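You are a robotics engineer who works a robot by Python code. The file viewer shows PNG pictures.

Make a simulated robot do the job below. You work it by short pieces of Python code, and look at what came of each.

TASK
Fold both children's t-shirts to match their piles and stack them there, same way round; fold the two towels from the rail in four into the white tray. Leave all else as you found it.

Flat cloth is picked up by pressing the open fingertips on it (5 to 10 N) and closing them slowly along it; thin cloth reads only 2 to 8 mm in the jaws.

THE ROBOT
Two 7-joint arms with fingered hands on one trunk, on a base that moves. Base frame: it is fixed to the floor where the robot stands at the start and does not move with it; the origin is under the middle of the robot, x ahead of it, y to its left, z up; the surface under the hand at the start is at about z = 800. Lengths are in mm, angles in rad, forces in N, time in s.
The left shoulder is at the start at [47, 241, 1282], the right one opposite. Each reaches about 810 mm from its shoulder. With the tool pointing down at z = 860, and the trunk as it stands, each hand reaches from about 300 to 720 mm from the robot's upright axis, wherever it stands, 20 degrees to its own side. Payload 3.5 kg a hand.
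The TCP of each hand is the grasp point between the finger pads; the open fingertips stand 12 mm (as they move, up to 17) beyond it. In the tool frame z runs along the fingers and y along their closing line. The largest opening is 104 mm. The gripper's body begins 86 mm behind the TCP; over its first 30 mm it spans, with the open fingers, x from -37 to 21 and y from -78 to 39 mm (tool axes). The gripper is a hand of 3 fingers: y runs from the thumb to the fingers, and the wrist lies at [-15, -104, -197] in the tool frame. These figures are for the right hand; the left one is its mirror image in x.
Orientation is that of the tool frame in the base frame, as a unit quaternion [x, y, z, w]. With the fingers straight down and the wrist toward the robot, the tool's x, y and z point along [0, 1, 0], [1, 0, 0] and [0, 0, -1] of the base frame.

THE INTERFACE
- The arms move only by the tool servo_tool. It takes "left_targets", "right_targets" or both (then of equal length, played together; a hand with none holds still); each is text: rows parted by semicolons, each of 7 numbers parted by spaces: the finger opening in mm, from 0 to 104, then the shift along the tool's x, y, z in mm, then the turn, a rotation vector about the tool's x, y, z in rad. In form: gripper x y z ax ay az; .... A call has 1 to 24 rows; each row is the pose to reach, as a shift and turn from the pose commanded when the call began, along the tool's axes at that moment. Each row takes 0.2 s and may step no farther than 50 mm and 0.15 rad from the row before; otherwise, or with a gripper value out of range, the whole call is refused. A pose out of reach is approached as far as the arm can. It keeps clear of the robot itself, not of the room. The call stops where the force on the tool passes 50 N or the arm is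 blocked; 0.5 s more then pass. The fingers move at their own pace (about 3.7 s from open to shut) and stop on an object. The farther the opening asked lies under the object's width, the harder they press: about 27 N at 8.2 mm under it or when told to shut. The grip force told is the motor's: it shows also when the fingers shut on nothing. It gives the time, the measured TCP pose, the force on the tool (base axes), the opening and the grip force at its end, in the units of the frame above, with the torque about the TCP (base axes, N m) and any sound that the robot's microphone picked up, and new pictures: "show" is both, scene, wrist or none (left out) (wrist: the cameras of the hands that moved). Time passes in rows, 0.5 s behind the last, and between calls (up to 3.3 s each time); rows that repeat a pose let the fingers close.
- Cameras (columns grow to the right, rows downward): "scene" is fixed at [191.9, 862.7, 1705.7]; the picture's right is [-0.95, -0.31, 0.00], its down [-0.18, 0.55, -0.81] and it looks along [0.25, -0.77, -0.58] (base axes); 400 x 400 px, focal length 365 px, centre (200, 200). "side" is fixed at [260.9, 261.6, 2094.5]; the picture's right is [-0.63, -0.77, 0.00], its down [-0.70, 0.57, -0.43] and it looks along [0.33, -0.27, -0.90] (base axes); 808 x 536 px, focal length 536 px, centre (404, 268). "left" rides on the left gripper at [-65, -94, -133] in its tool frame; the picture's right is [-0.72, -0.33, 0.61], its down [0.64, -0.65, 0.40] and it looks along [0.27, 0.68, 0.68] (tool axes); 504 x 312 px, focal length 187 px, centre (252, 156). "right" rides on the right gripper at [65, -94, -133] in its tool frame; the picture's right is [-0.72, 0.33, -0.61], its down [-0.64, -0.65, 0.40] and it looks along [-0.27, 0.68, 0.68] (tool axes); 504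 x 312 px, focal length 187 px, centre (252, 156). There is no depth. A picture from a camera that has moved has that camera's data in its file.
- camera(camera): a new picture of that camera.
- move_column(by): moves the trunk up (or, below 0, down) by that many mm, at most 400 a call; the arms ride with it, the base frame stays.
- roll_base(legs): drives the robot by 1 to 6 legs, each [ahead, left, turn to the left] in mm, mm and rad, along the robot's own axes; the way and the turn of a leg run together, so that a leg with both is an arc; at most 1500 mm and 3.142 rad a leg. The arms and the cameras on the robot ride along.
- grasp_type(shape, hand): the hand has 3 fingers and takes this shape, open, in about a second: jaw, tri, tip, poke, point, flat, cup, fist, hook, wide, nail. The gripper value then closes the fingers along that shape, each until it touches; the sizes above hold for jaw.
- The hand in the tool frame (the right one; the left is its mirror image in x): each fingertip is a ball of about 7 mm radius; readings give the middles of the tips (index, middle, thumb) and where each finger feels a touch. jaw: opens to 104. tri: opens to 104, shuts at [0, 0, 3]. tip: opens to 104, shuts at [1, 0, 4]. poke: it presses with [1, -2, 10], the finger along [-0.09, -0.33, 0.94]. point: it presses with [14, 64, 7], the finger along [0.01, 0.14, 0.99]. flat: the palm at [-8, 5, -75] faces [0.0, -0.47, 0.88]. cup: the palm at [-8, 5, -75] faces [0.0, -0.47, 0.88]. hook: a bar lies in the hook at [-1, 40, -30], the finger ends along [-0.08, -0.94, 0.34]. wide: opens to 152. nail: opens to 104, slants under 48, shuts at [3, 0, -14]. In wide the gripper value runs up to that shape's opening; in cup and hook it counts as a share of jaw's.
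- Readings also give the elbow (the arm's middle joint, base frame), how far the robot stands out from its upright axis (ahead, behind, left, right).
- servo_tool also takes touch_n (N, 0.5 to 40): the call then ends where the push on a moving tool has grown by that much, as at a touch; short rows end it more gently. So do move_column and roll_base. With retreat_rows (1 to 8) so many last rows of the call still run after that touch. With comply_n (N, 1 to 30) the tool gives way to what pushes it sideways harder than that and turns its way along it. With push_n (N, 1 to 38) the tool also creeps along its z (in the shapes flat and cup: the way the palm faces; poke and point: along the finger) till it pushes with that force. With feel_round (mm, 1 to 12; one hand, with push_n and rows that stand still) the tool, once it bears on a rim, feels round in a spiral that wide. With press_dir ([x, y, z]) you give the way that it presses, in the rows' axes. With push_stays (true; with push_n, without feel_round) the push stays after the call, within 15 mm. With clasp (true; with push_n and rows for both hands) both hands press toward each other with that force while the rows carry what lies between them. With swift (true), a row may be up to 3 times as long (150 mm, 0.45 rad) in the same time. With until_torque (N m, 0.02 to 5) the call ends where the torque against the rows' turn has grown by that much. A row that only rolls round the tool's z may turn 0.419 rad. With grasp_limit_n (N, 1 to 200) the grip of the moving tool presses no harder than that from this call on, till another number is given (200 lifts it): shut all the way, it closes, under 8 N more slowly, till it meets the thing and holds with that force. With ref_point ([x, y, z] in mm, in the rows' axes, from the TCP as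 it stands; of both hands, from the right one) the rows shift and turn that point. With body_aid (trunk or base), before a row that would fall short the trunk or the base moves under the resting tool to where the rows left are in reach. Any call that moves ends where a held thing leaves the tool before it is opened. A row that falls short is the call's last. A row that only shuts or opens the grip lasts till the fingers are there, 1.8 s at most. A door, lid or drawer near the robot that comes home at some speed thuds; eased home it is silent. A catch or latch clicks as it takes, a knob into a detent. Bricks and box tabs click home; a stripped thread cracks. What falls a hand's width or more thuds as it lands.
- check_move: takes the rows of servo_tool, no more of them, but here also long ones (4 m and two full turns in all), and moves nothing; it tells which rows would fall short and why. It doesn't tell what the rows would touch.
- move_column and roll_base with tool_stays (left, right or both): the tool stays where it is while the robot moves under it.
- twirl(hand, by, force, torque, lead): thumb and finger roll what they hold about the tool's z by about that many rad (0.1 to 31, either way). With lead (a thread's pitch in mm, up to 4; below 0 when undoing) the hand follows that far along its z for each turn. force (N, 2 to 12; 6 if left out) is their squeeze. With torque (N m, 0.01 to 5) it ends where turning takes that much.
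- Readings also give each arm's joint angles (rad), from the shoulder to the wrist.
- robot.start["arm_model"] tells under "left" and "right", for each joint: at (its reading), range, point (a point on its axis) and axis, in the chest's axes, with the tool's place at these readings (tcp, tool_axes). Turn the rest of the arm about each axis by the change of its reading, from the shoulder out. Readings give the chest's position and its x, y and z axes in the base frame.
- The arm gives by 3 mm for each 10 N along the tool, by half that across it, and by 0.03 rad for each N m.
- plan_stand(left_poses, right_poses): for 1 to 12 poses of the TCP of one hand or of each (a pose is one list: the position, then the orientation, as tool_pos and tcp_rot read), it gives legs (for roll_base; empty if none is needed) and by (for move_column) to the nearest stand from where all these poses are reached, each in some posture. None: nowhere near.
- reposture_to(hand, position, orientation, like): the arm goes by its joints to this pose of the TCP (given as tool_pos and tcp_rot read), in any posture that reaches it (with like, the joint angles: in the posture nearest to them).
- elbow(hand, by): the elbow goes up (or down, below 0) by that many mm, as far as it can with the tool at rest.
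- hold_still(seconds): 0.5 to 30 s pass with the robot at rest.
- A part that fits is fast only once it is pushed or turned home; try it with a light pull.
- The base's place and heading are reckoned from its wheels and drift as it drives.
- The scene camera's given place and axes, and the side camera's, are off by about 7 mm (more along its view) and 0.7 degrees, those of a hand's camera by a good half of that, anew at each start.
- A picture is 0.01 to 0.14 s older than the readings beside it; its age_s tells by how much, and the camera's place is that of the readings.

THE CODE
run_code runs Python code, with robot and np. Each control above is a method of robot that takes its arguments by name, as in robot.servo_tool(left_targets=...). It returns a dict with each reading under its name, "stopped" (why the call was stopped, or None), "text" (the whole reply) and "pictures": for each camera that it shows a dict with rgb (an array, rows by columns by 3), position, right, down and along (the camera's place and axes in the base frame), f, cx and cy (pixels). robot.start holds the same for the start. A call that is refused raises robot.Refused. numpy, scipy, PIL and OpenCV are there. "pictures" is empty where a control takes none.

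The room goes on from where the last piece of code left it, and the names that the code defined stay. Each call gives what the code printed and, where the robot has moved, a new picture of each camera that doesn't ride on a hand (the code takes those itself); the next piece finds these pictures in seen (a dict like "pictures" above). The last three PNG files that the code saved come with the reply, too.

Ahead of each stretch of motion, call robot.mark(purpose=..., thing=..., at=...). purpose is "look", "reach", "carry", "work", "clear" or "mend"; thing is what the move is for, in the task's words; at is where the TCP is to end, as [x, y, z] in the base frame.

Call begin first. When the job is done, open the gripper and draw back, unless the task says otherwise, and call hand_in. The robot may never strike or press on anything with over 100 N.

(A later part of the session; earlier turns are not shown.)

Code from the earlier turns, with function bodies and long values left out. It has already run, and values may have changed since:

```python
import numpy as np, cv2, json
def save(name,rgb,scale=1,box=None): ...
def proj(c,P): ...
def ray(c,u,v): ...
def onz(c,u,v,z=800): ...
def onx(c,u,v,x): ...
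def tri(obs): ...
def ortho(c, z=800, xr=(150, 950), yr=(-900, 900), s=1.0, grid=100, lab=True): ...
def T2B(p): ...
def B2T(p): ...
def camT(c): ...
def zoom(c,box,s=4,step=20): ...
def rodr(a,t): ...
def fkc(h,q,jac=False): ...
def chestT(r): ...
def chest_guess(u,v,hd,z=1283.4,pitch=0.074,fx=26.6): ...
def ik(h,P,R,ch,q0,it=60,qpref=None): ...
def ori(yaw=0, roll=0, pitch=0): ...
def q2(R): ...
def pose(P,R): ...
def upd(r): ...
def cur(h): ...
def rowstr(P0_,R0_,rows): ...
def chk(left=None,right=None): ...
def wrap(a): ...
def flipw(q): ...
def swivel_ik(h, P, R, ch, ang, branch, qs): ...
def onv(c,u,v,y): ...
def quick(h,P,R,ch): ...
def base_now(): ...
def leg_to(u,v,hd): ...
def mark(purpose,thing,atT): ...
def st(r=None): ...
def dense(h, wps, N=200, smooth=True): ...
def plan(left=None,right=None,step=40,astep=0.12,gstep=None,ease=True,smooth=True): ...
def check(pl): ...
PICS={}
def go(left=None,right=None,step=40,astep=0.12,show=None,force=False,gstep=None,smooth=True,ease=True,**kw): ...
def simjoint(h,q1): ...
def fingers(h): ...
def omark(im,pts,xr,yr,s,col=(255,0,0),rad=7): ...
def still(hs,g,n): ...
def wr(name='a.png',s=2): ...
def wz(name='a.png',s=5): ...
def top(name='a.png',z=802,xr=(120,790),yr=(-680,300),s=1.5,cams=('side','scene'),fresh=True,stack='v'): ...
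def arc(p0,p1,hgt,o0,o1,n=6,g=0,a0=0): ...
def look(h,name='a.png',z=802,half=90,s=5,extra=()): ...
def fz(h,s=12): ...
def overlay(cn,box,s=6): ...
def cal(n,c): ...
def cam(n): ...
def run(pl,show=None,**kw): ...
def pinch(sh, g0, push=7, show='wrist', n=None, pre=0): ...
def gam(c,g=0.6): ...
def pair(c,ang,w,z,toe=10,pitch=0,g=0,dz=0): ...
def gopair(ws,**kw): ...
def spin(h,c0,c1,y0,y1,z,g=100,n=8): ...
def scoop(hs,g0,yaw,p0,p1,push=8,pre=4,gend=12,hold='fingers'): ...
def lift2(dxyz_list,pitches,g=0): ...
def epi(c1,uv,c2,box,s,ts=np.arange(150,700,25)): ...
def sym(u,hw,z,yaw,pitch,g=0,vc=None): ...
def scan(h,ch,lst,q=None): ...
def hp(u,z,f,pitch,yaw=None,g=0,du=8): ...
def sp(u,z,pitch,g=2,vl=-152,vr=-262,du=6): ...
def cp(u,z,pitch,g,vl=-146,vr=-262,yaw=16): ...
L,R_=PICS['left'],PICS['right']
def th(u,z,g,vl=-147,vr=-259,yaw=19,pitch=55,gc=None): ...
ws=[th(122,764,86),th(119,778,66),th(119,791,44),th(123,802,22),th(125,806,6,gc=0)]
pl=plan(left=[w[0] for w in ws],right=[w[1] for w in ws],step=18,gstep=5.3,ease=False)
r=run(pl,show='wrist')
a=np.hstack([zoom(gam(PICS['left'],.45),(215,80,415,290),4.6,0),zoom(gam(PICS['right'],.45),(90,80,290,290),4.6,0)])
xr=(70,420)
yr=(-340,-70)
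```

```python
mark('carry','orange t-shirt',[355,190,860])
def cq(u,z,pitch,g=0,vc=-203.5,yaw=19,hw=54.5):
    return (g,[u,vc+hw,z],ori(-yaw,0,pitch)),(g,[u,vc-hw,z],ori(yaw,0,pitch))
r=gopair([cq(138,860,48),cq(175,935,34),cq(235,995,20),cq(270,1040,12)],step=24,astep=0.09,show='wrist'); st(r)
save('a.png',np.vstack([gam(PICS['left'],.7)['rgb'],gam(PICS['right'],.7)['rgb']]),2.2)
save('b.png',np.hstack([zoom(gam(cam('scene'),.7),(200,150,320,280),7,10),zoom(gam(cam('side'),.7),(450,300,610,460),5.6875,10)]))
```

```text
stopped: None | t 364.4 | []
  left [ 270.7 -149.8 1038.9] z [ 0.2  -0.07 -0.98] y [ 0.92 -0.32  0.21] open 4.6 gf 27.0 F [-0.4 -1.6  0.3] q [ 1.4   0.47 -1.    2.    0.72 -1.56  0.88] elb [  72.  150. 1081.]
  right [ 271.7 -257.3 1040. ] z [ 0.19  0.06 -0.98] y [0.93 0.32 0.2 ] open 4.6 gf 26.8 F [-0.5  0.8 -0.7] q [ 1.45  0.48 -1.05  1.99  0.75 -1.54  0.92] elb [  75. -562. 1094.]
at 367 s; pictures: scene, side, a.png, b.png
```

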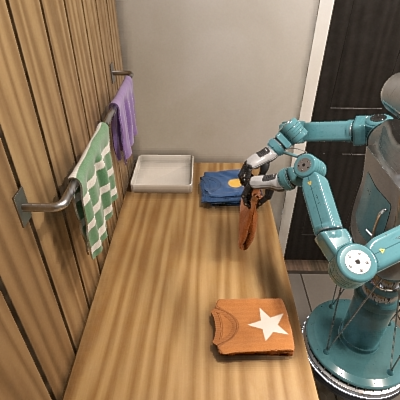

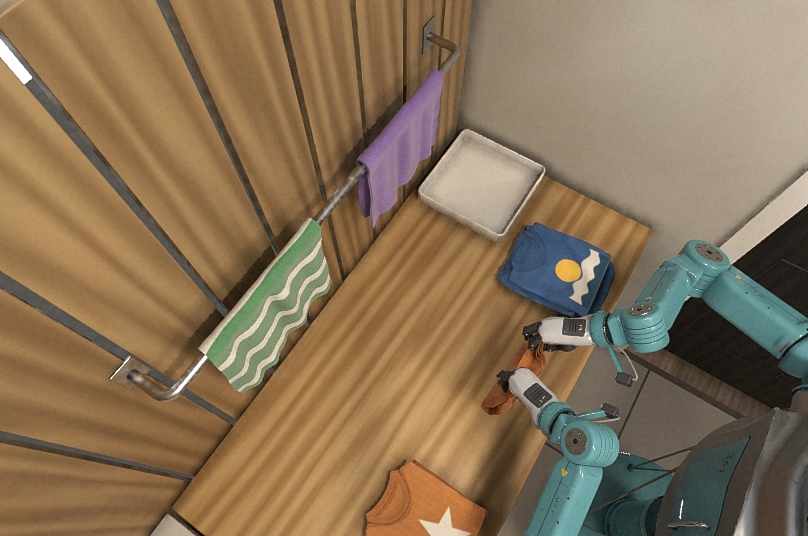

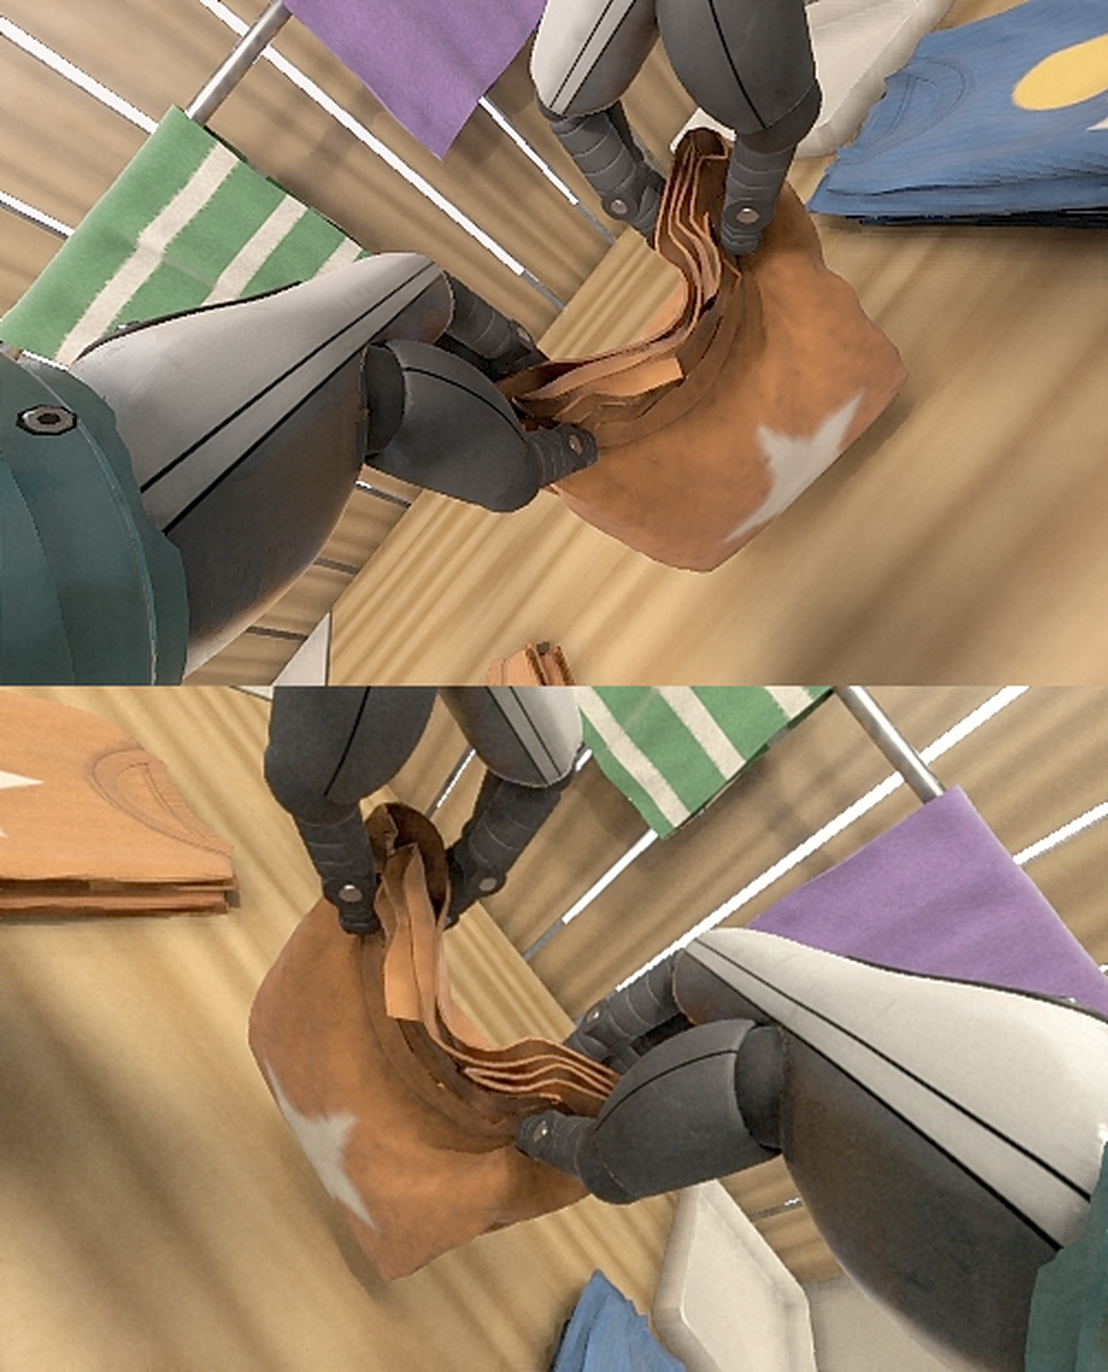

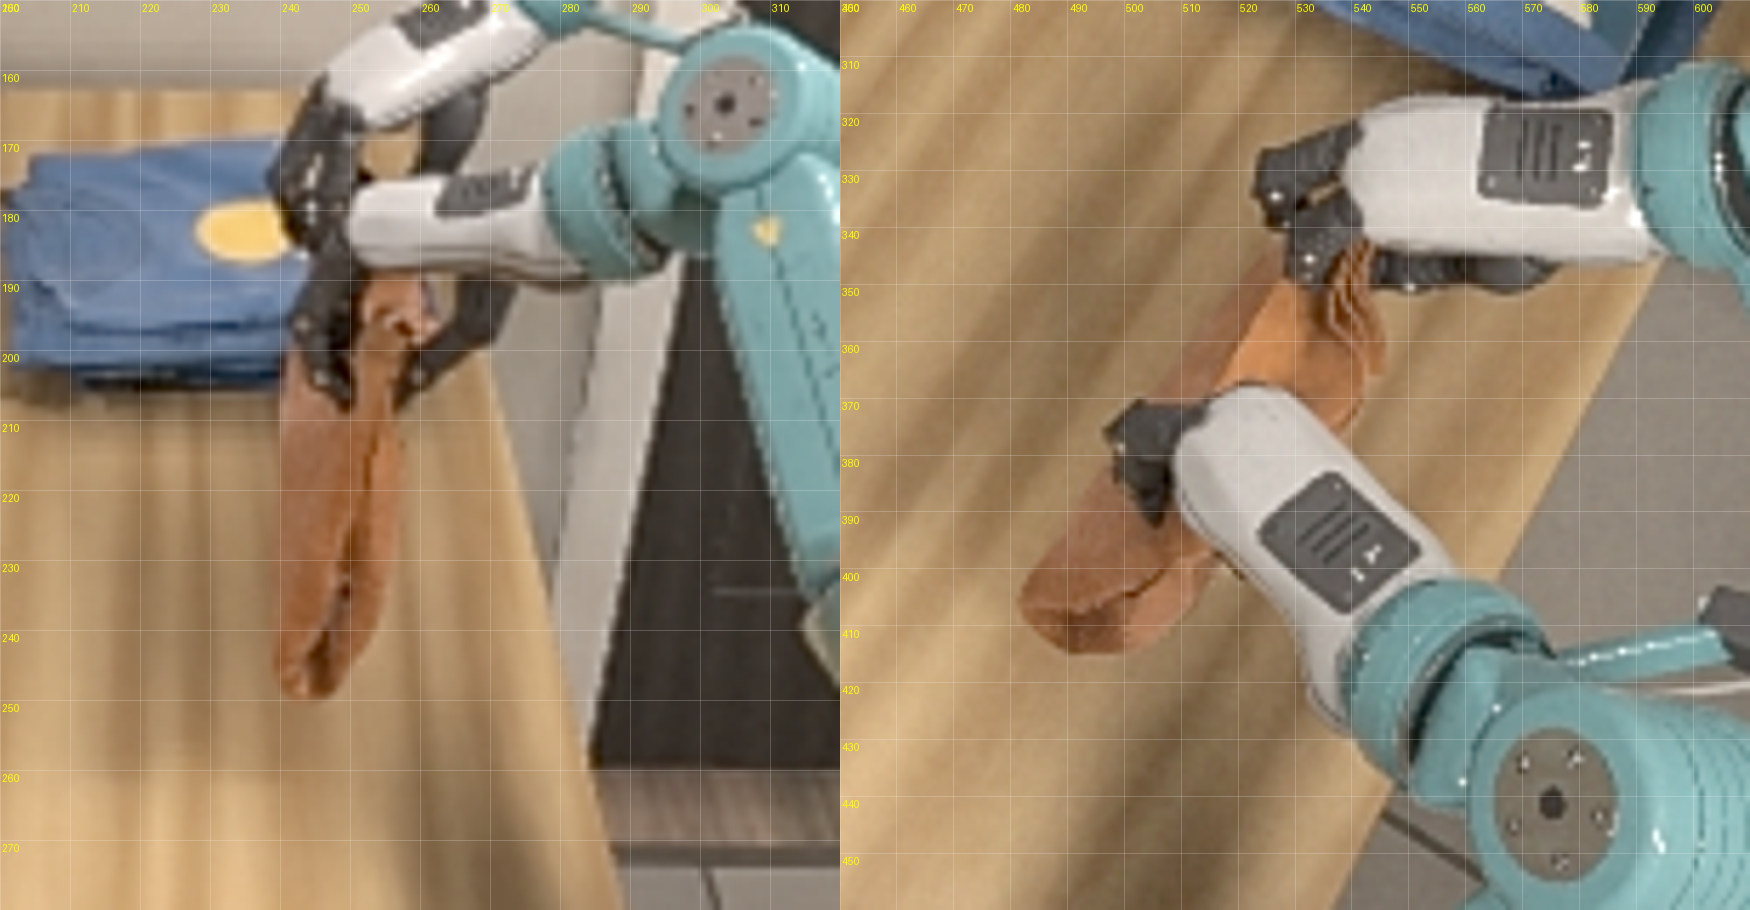

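```python
r=upd(robot.roll_base(legs=[leg_to(-250,133,0)])); print(base_now())
vc=(cur('left')[0][1]+cur('right')[0][1])/2;print(vc)
r=gopair([cq(215,1035,6,vc=vc),cq(182,1022,2,vc=vc)],step=28,show='wrist'); st(r)
for n in('left','right'):cam(n)
L,R_=PICS['left'],PICS['right']
save('a.png',np.vstack([gam(L,.7)['rgb'],gam(R_,.7)['rgb']]),2.4)
xr=(130,440);yr=(10,260)
save('b.png',np.hstack([ortho(gam(c,.8),z=828,xr=xr,yr=yr,s=2.5,grid=20) for c in (L,R_,cam('scene'))]))
```

```text
(np.float64(-245.2958502903131), np.float64(136.27012082753976), np.float64(0.004840734641020694))
139.99494988682886
stopped: None | t 375.1 | []
  left [ 181.8  192.5 1022.2] z [ 0.03 -0.01 -1.  ] y [ 0.95 -0.32  0.04] open 4.5 gf 27.2 F [-0.2 -1.5  0. ] q [ 1.48  0.49 -1.09  2.31  0.94 -1.81  1.2 ] elb [ 103.  498. 1102.]
  right [ 182.1   83.4 1021.6] z [ 0.04  0.01 -1.  ] y [0.95 0.32 0.04] open 4.5 gf 26.7 F [ 0.1  1.7 -0.6] q [ 1.51  0.5  -1.12  2.3   0.95 -1.79  1.23] elb [ 106. -225. 1109.]
at 378 s; pictures: scene, side, a.png, b.png
```

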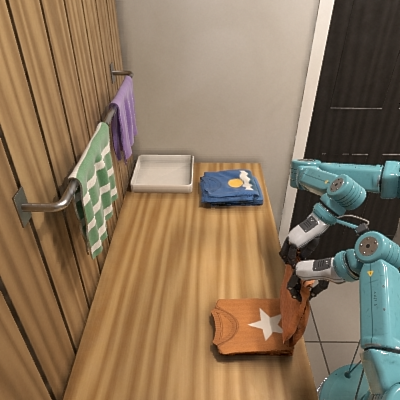

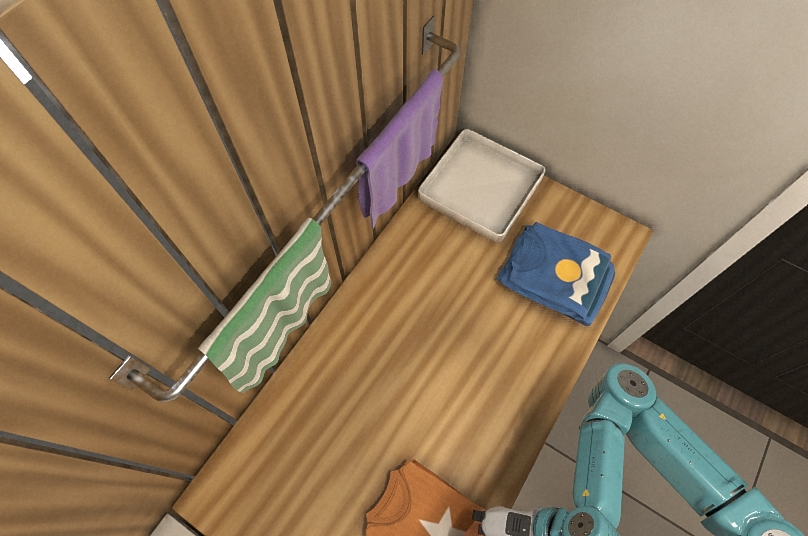

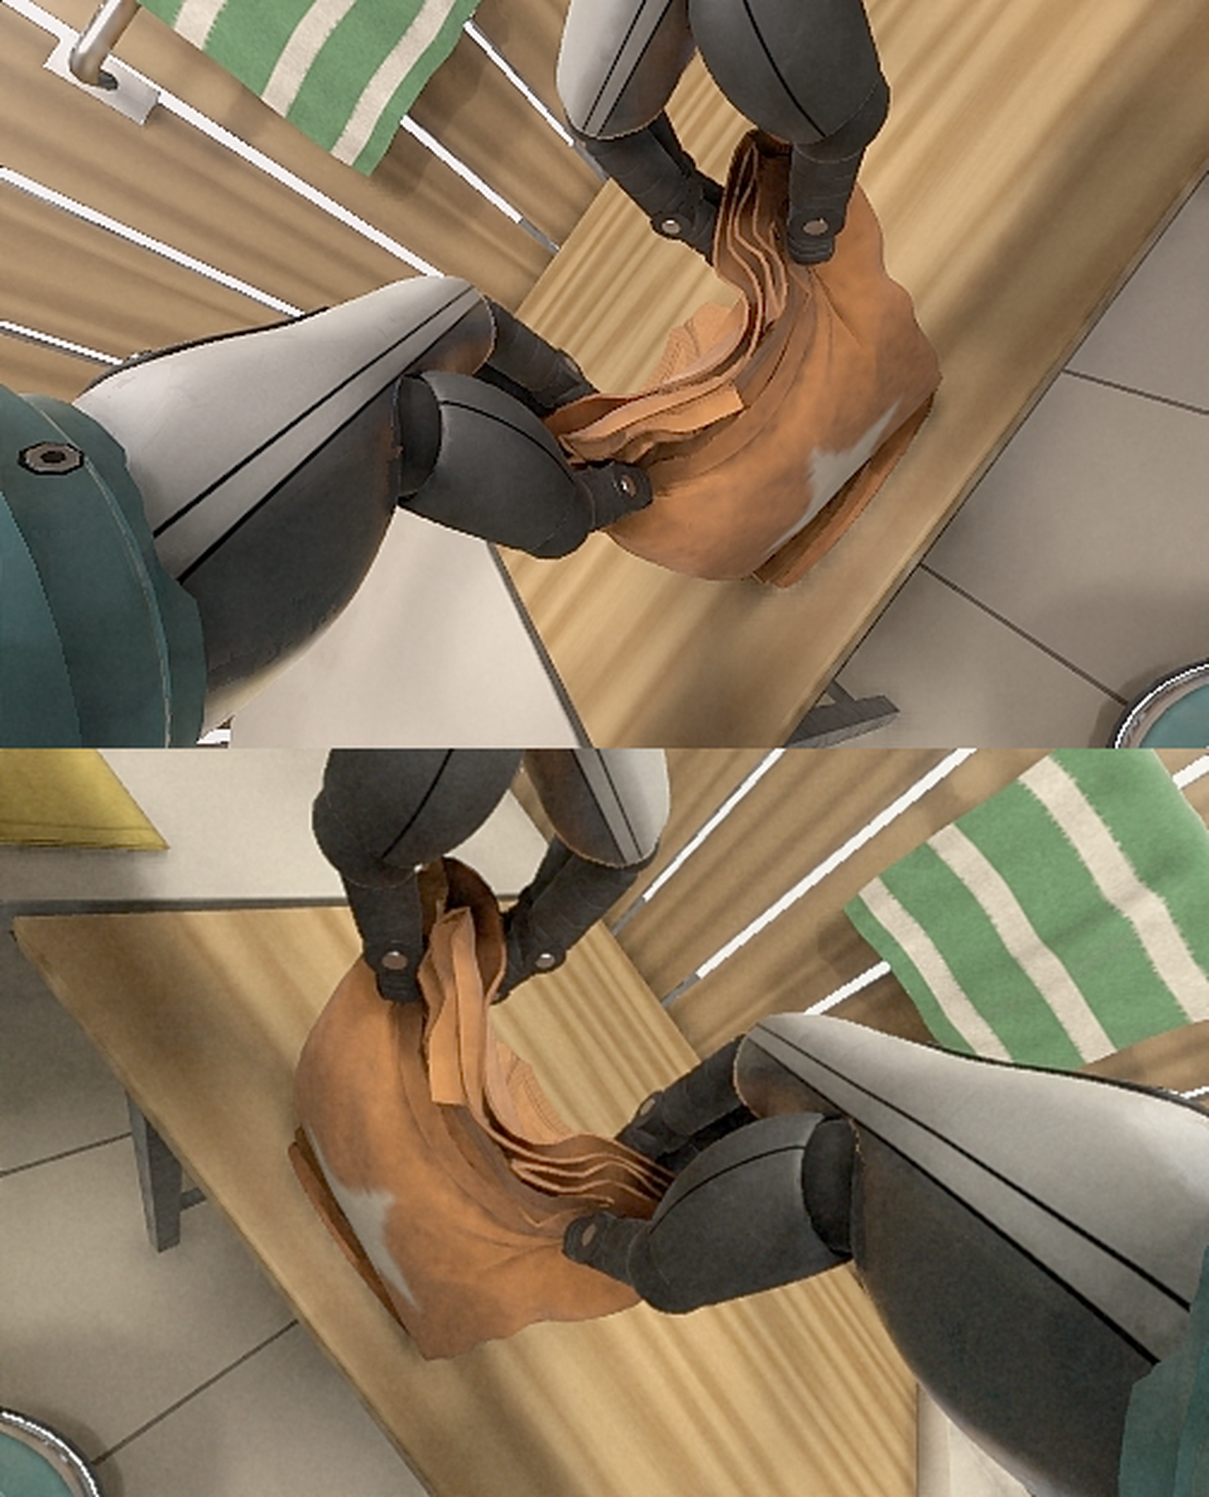

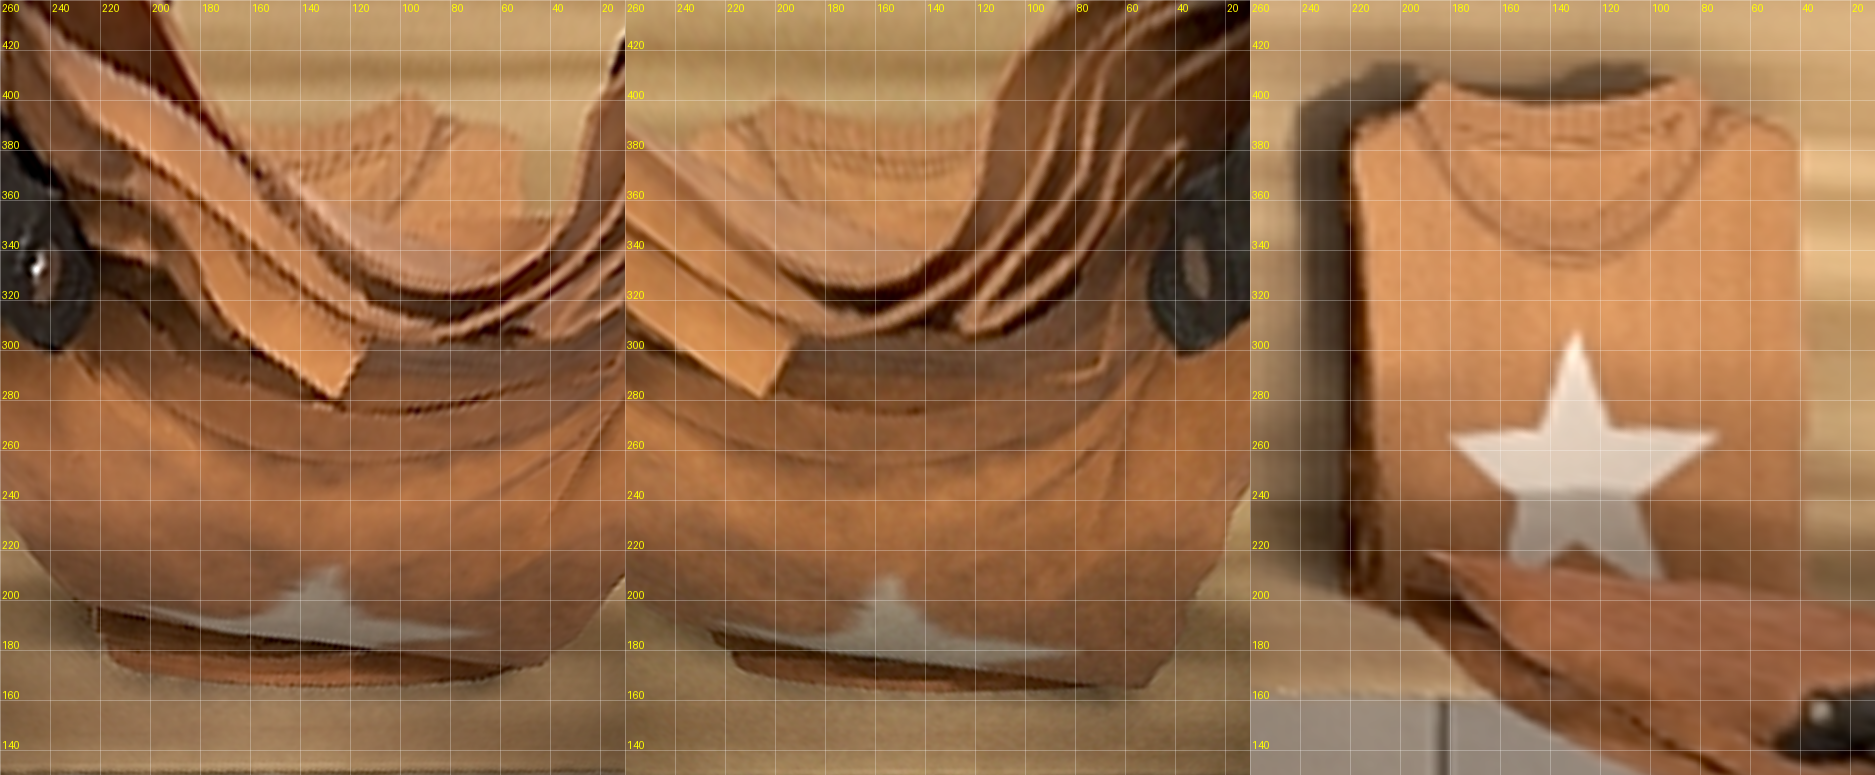

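```python
SC=PICS['scene']
print('R',tri([(L,392,157),(R_,178,254.5)]));print('L',tri([(L,312,241),(R_,124.5,159)]),tri([(L,312,241),(R_,124.5,159),(SC,284,344)]))
print('star',tri([(L,340,187),(R_,162,184)]),tri([(L,375,168),(R_,173,235)]),tri([(L,319,231),(R_,127,160)]))
save('a.png',np.hstack([zoom(gam(L,.7),(270,120,410,260),6.5,10),zoom(gam(R_,.7),(100,125,240,265),6.5,10)]))
```

```text
R (array([152.5,  63.9, 884.7]), array([4., 4.]))
L (array([188.3, 223.3, 835.1]), array([5.8, 5.8])) (array([199.1, 215.1, 838.4]), array([10.9, 18.3, 27.7]))
star (array([150.1, 140.8, 966. ]), array([1.4, 1.4])) (array([159. ,  87.7, 891. ]), array([3.8, 3.8])) (array([159.3, 193.8, 914.1]), array([4., 4.]))
at 378 s; pictures: a.png
```

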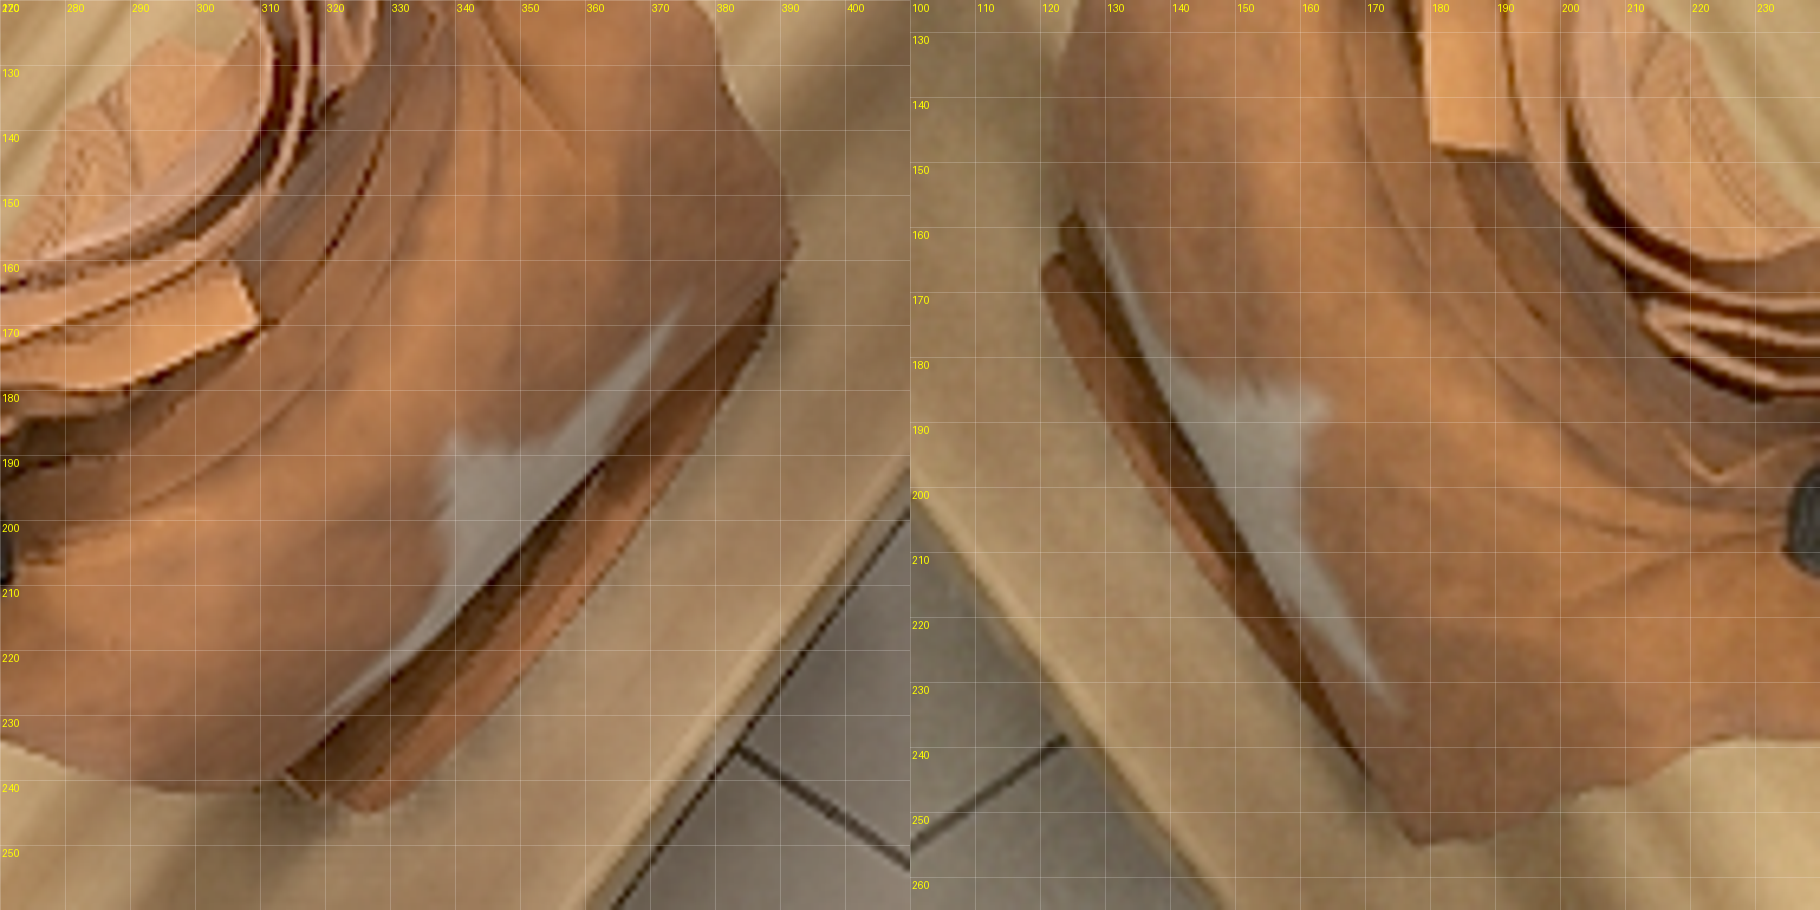

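```python
for n in ['side','scene','left','right']: cam(n)
st()
save('a.png',PICS['side']['rgb'],2)
save('b.png',PICS['scene']['rgb'],2.5)
wr('c.png')
```

```text
left [ 181.8  192.5 1022.2] z [ 0.03 -0.01 -1.  ] y [ 0.95 -0.32  0.04] open 4.5 gf 27.2 F [-0.2 -1.5  0. ] q [ 1.48  0.49 -1.09  2.31  0.94 -1.81  1.2 ] elb [ 103.  498. 1102.]
  right [ 182.1   83.4 1021.6] z [ 0.04  0.01 -1.  ] y [0.95 0.32 0.04] open 4.5 gf 26.7 F [ 0.1  1.7 -0.6] q [ 1.51  0.5  -1.12  2.3   0.95 -1.79  1.23] elb [ 106. -225. 1109.]
at 383 s; pictures: a.png, b.png, c.png
```

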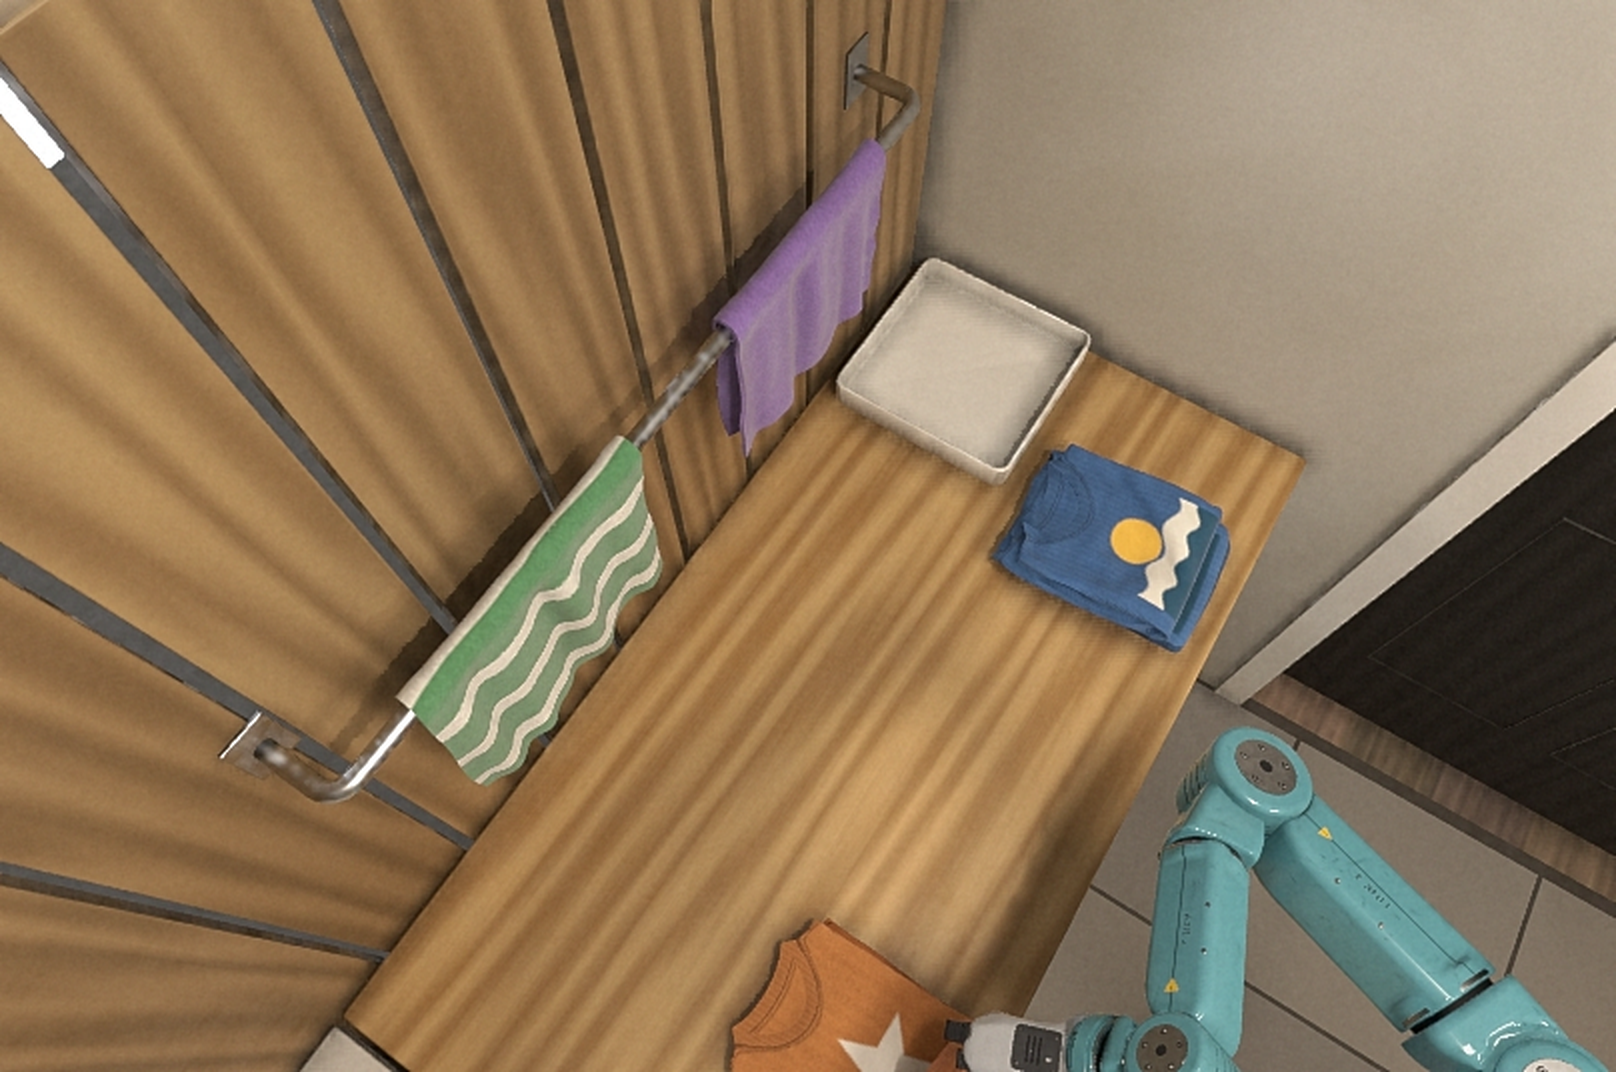

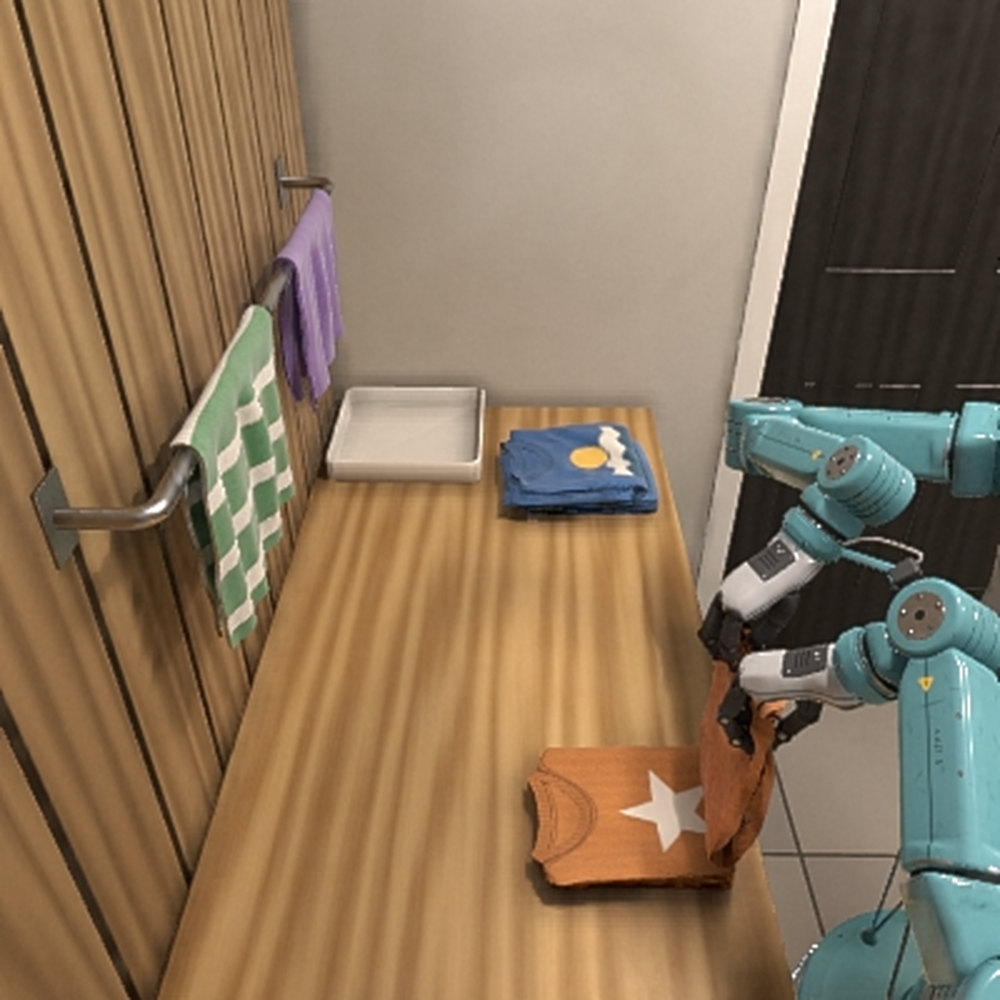

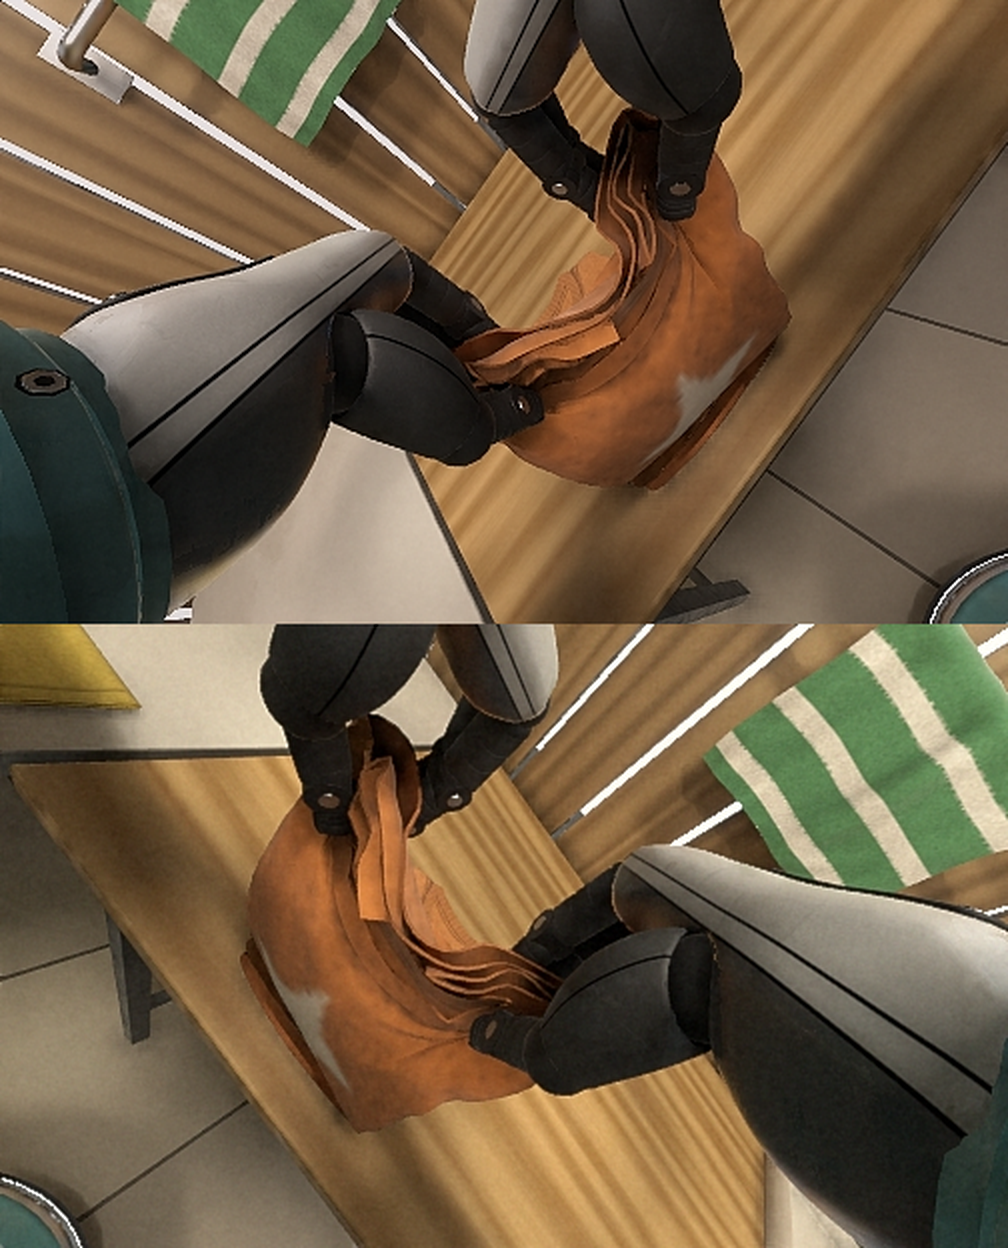

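```python
mark('carry','orange t-shirt',[350,141,858])
r=gopair([cq(196,1008,0,vc=140),cq(203,996,-2,vc=141),cq(225,984,-5,vc=141)],step=20,show='wrist')
st(r)
cam('side');cam('scene')
save('a.png',zoom(PICS['scene'],(190,230,350,390),6))
wr('c.png')
```

```text
stopped: None | t 384.5 | []
  left [224.9 195.8 983.3] z [-0.09  0.03 -1.  ] y [ 0.94 -0.32 -0.09] open 4.5 gf 27.5 F [-0.3 -1.3 -0.1] q [ 1.43  0.48 -1.13  2.06  0.95 -1.7   1.03] elb [ 102.  494. 1088.]
  right [224.2  87.3 984. ] z [-0.09 -0.02 -1.  ] y [ 0.94  0.33 -0.09] open 4.4 gf 26.7 F [-0.4  1.7 -0.9] q [ 1.46  0.47 -1.16  2.05  0.96 -1.68  1.06] elb [ 106. -216. 1094.]
at 386 s; pictures: scene, side, a.png, c.png
```

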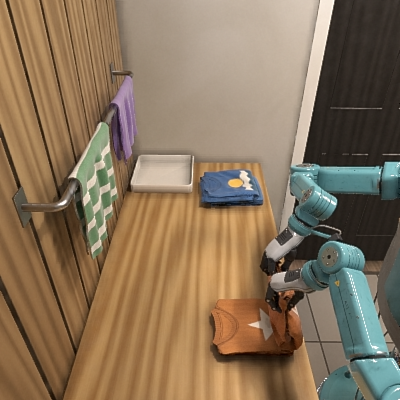

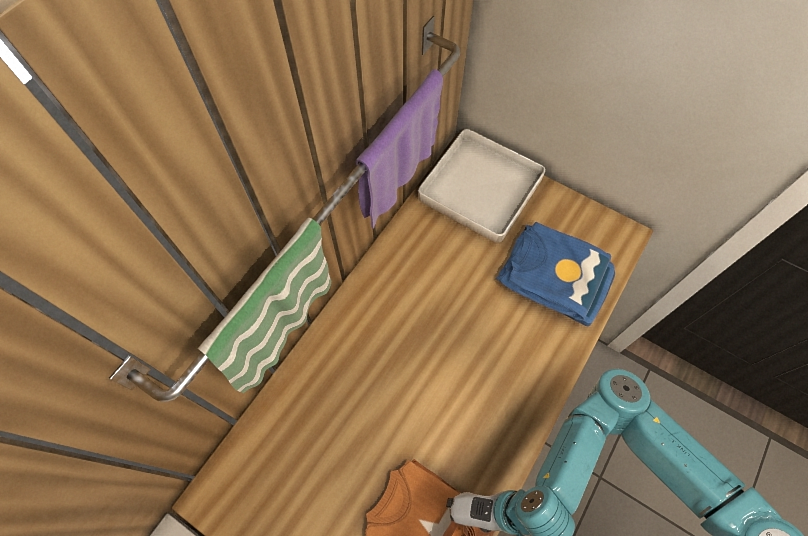

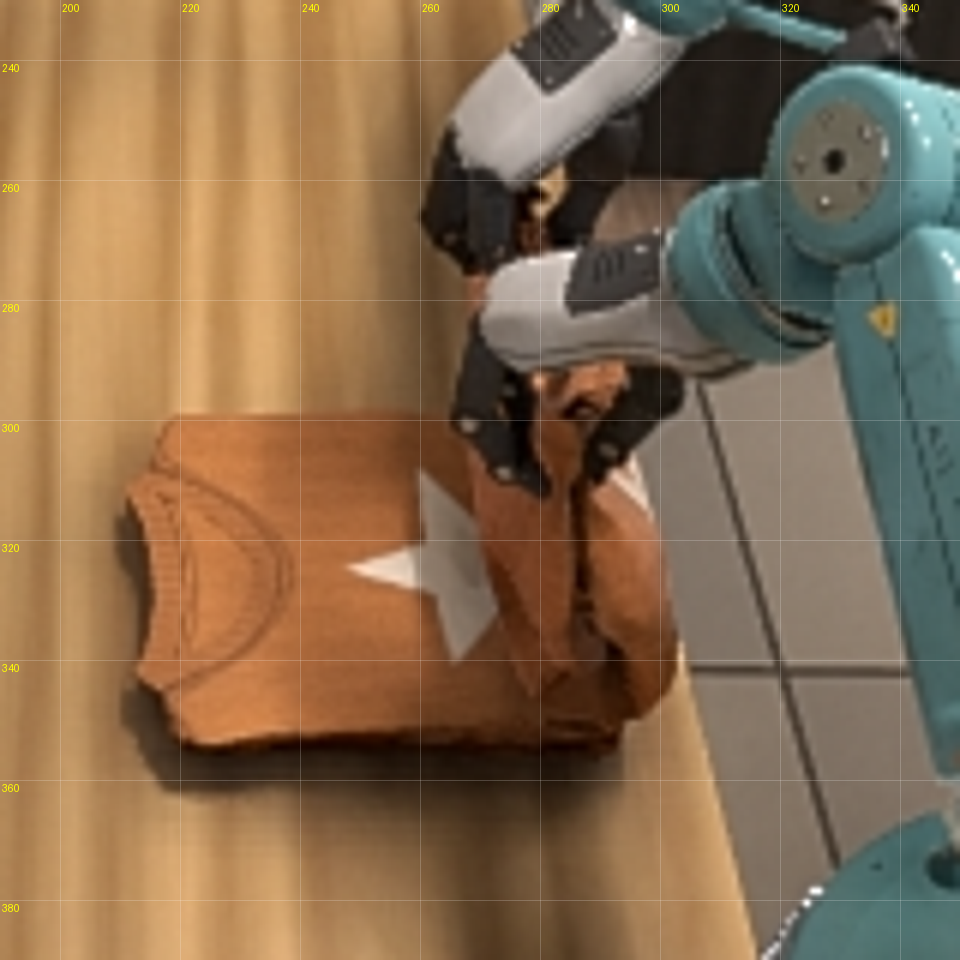

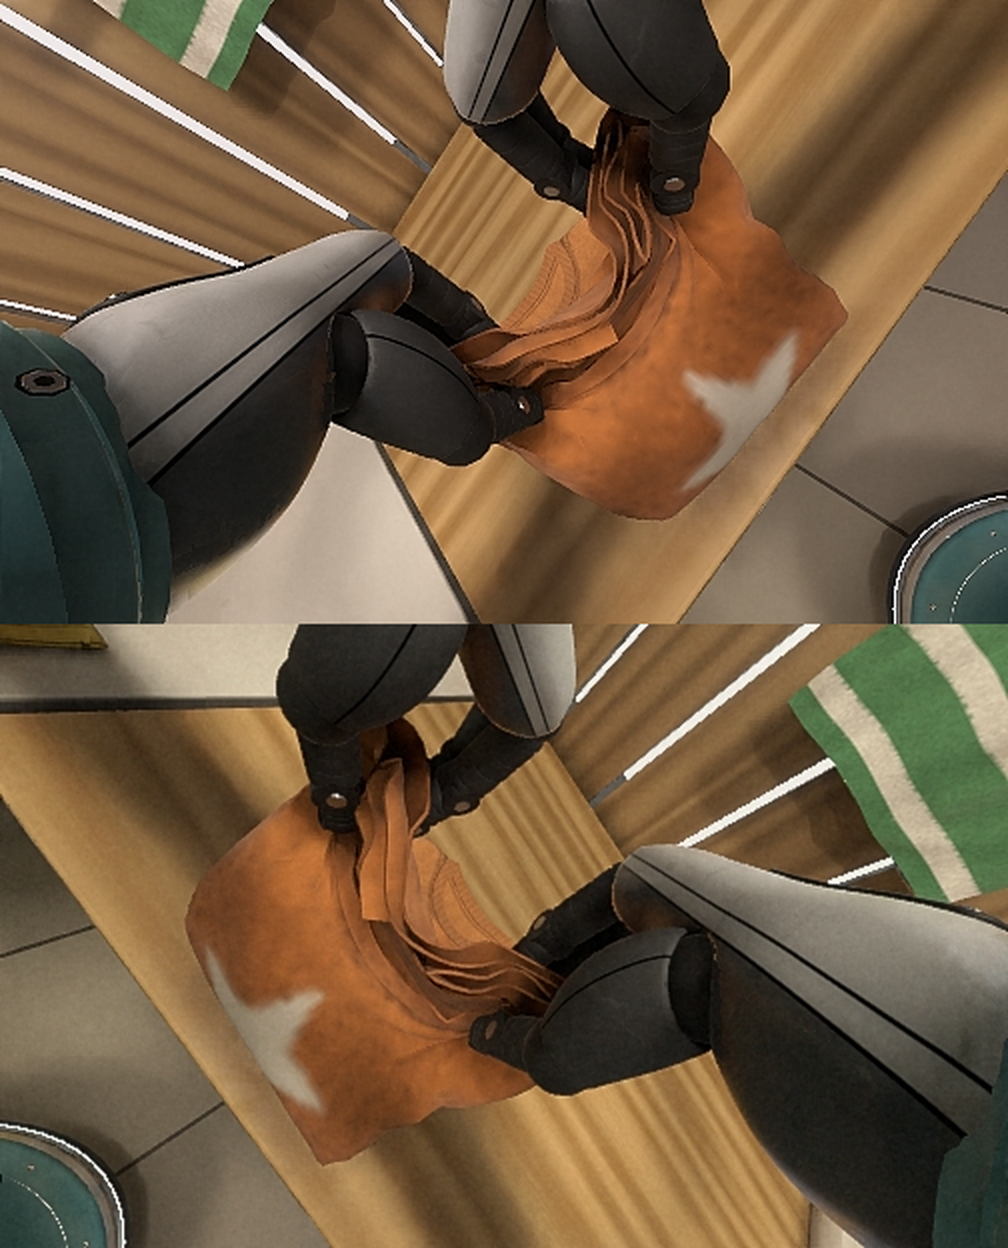

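```python
print(tri([(PICS['left'],423.5,157.5),(PICS['right'],163.5,269.5)]))
print(tri([(PICS['left'],332,259),(PICS['right'],93.5,142)]))
print(tri([(PICS['left'],399,165),(PICS['right'],159.5,244)]))
print(tri([(PICS['left'],342,245.5),(PICS['right'],104,163)]))
print(tri([(PICS['left'],342,185.5),(PICS['right'],161,184.5)]))
for uv in [(294,350),(302,340),(293,353)]: print(onz(PICS['scene'],*uv,828))
```

```text
(array([155.4,  58.4, 841.2]), array([0.9, 0.9]))
(array([158.8, 206.3, 924.5]), array([0.1, 0.1]))
(array([161.2,  93.7, 895.4]), array([2.4, 2.4]))
(array([162.8, 196.2, 888.7]), array([1.2, 1.2]))
(array([186.9, 143.5, 922.9]), array([1.7, 1.7]))
[194.63 207.2  828.  ]
[166.75 177.67 828.  ]
[199.07 215.77 828.  ]
at 386 s; pictures: none, as the robot has not moved
```

```python
r=gopair([cq(268,966,-10,vc=141),cq(308,926,-17,vc=141),cq(335,884,-24,vc=141)],step=22,show='wrist')
st(r)
cam('side');cam('scene')
save('a.png',zoom(PICS['scene'],(190,230,350,390),6))
wr('c.png')
```

```text
stopped: None | t 392.5 | []
  left [335.6 196.5 885. ] z [-0.38  0.1  -0.92] y [ 0.86 -0.33 -0.39] open 4.5 gf 27.0 F [-0.8  5.6 -0.1] q [ 1.43  0.21 -1.2   1.13  1.08 -1.48  0.49] elb [ 121.  413. 1079.]
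  right [335.4  84.5 884.4] z [-0.38 -0.1  -0.92] y [ 0.86  0.32 -0.39] open 4.3 gf 27.3 F [ 0.  -4.5 -0.8] q [ 1.43  0.19 -1.21  1.12  1.08 -1.48  0.51] elb [ 123. -135. 1080.]
at 394 s; pictures: scene, side, a.png, c.png
```

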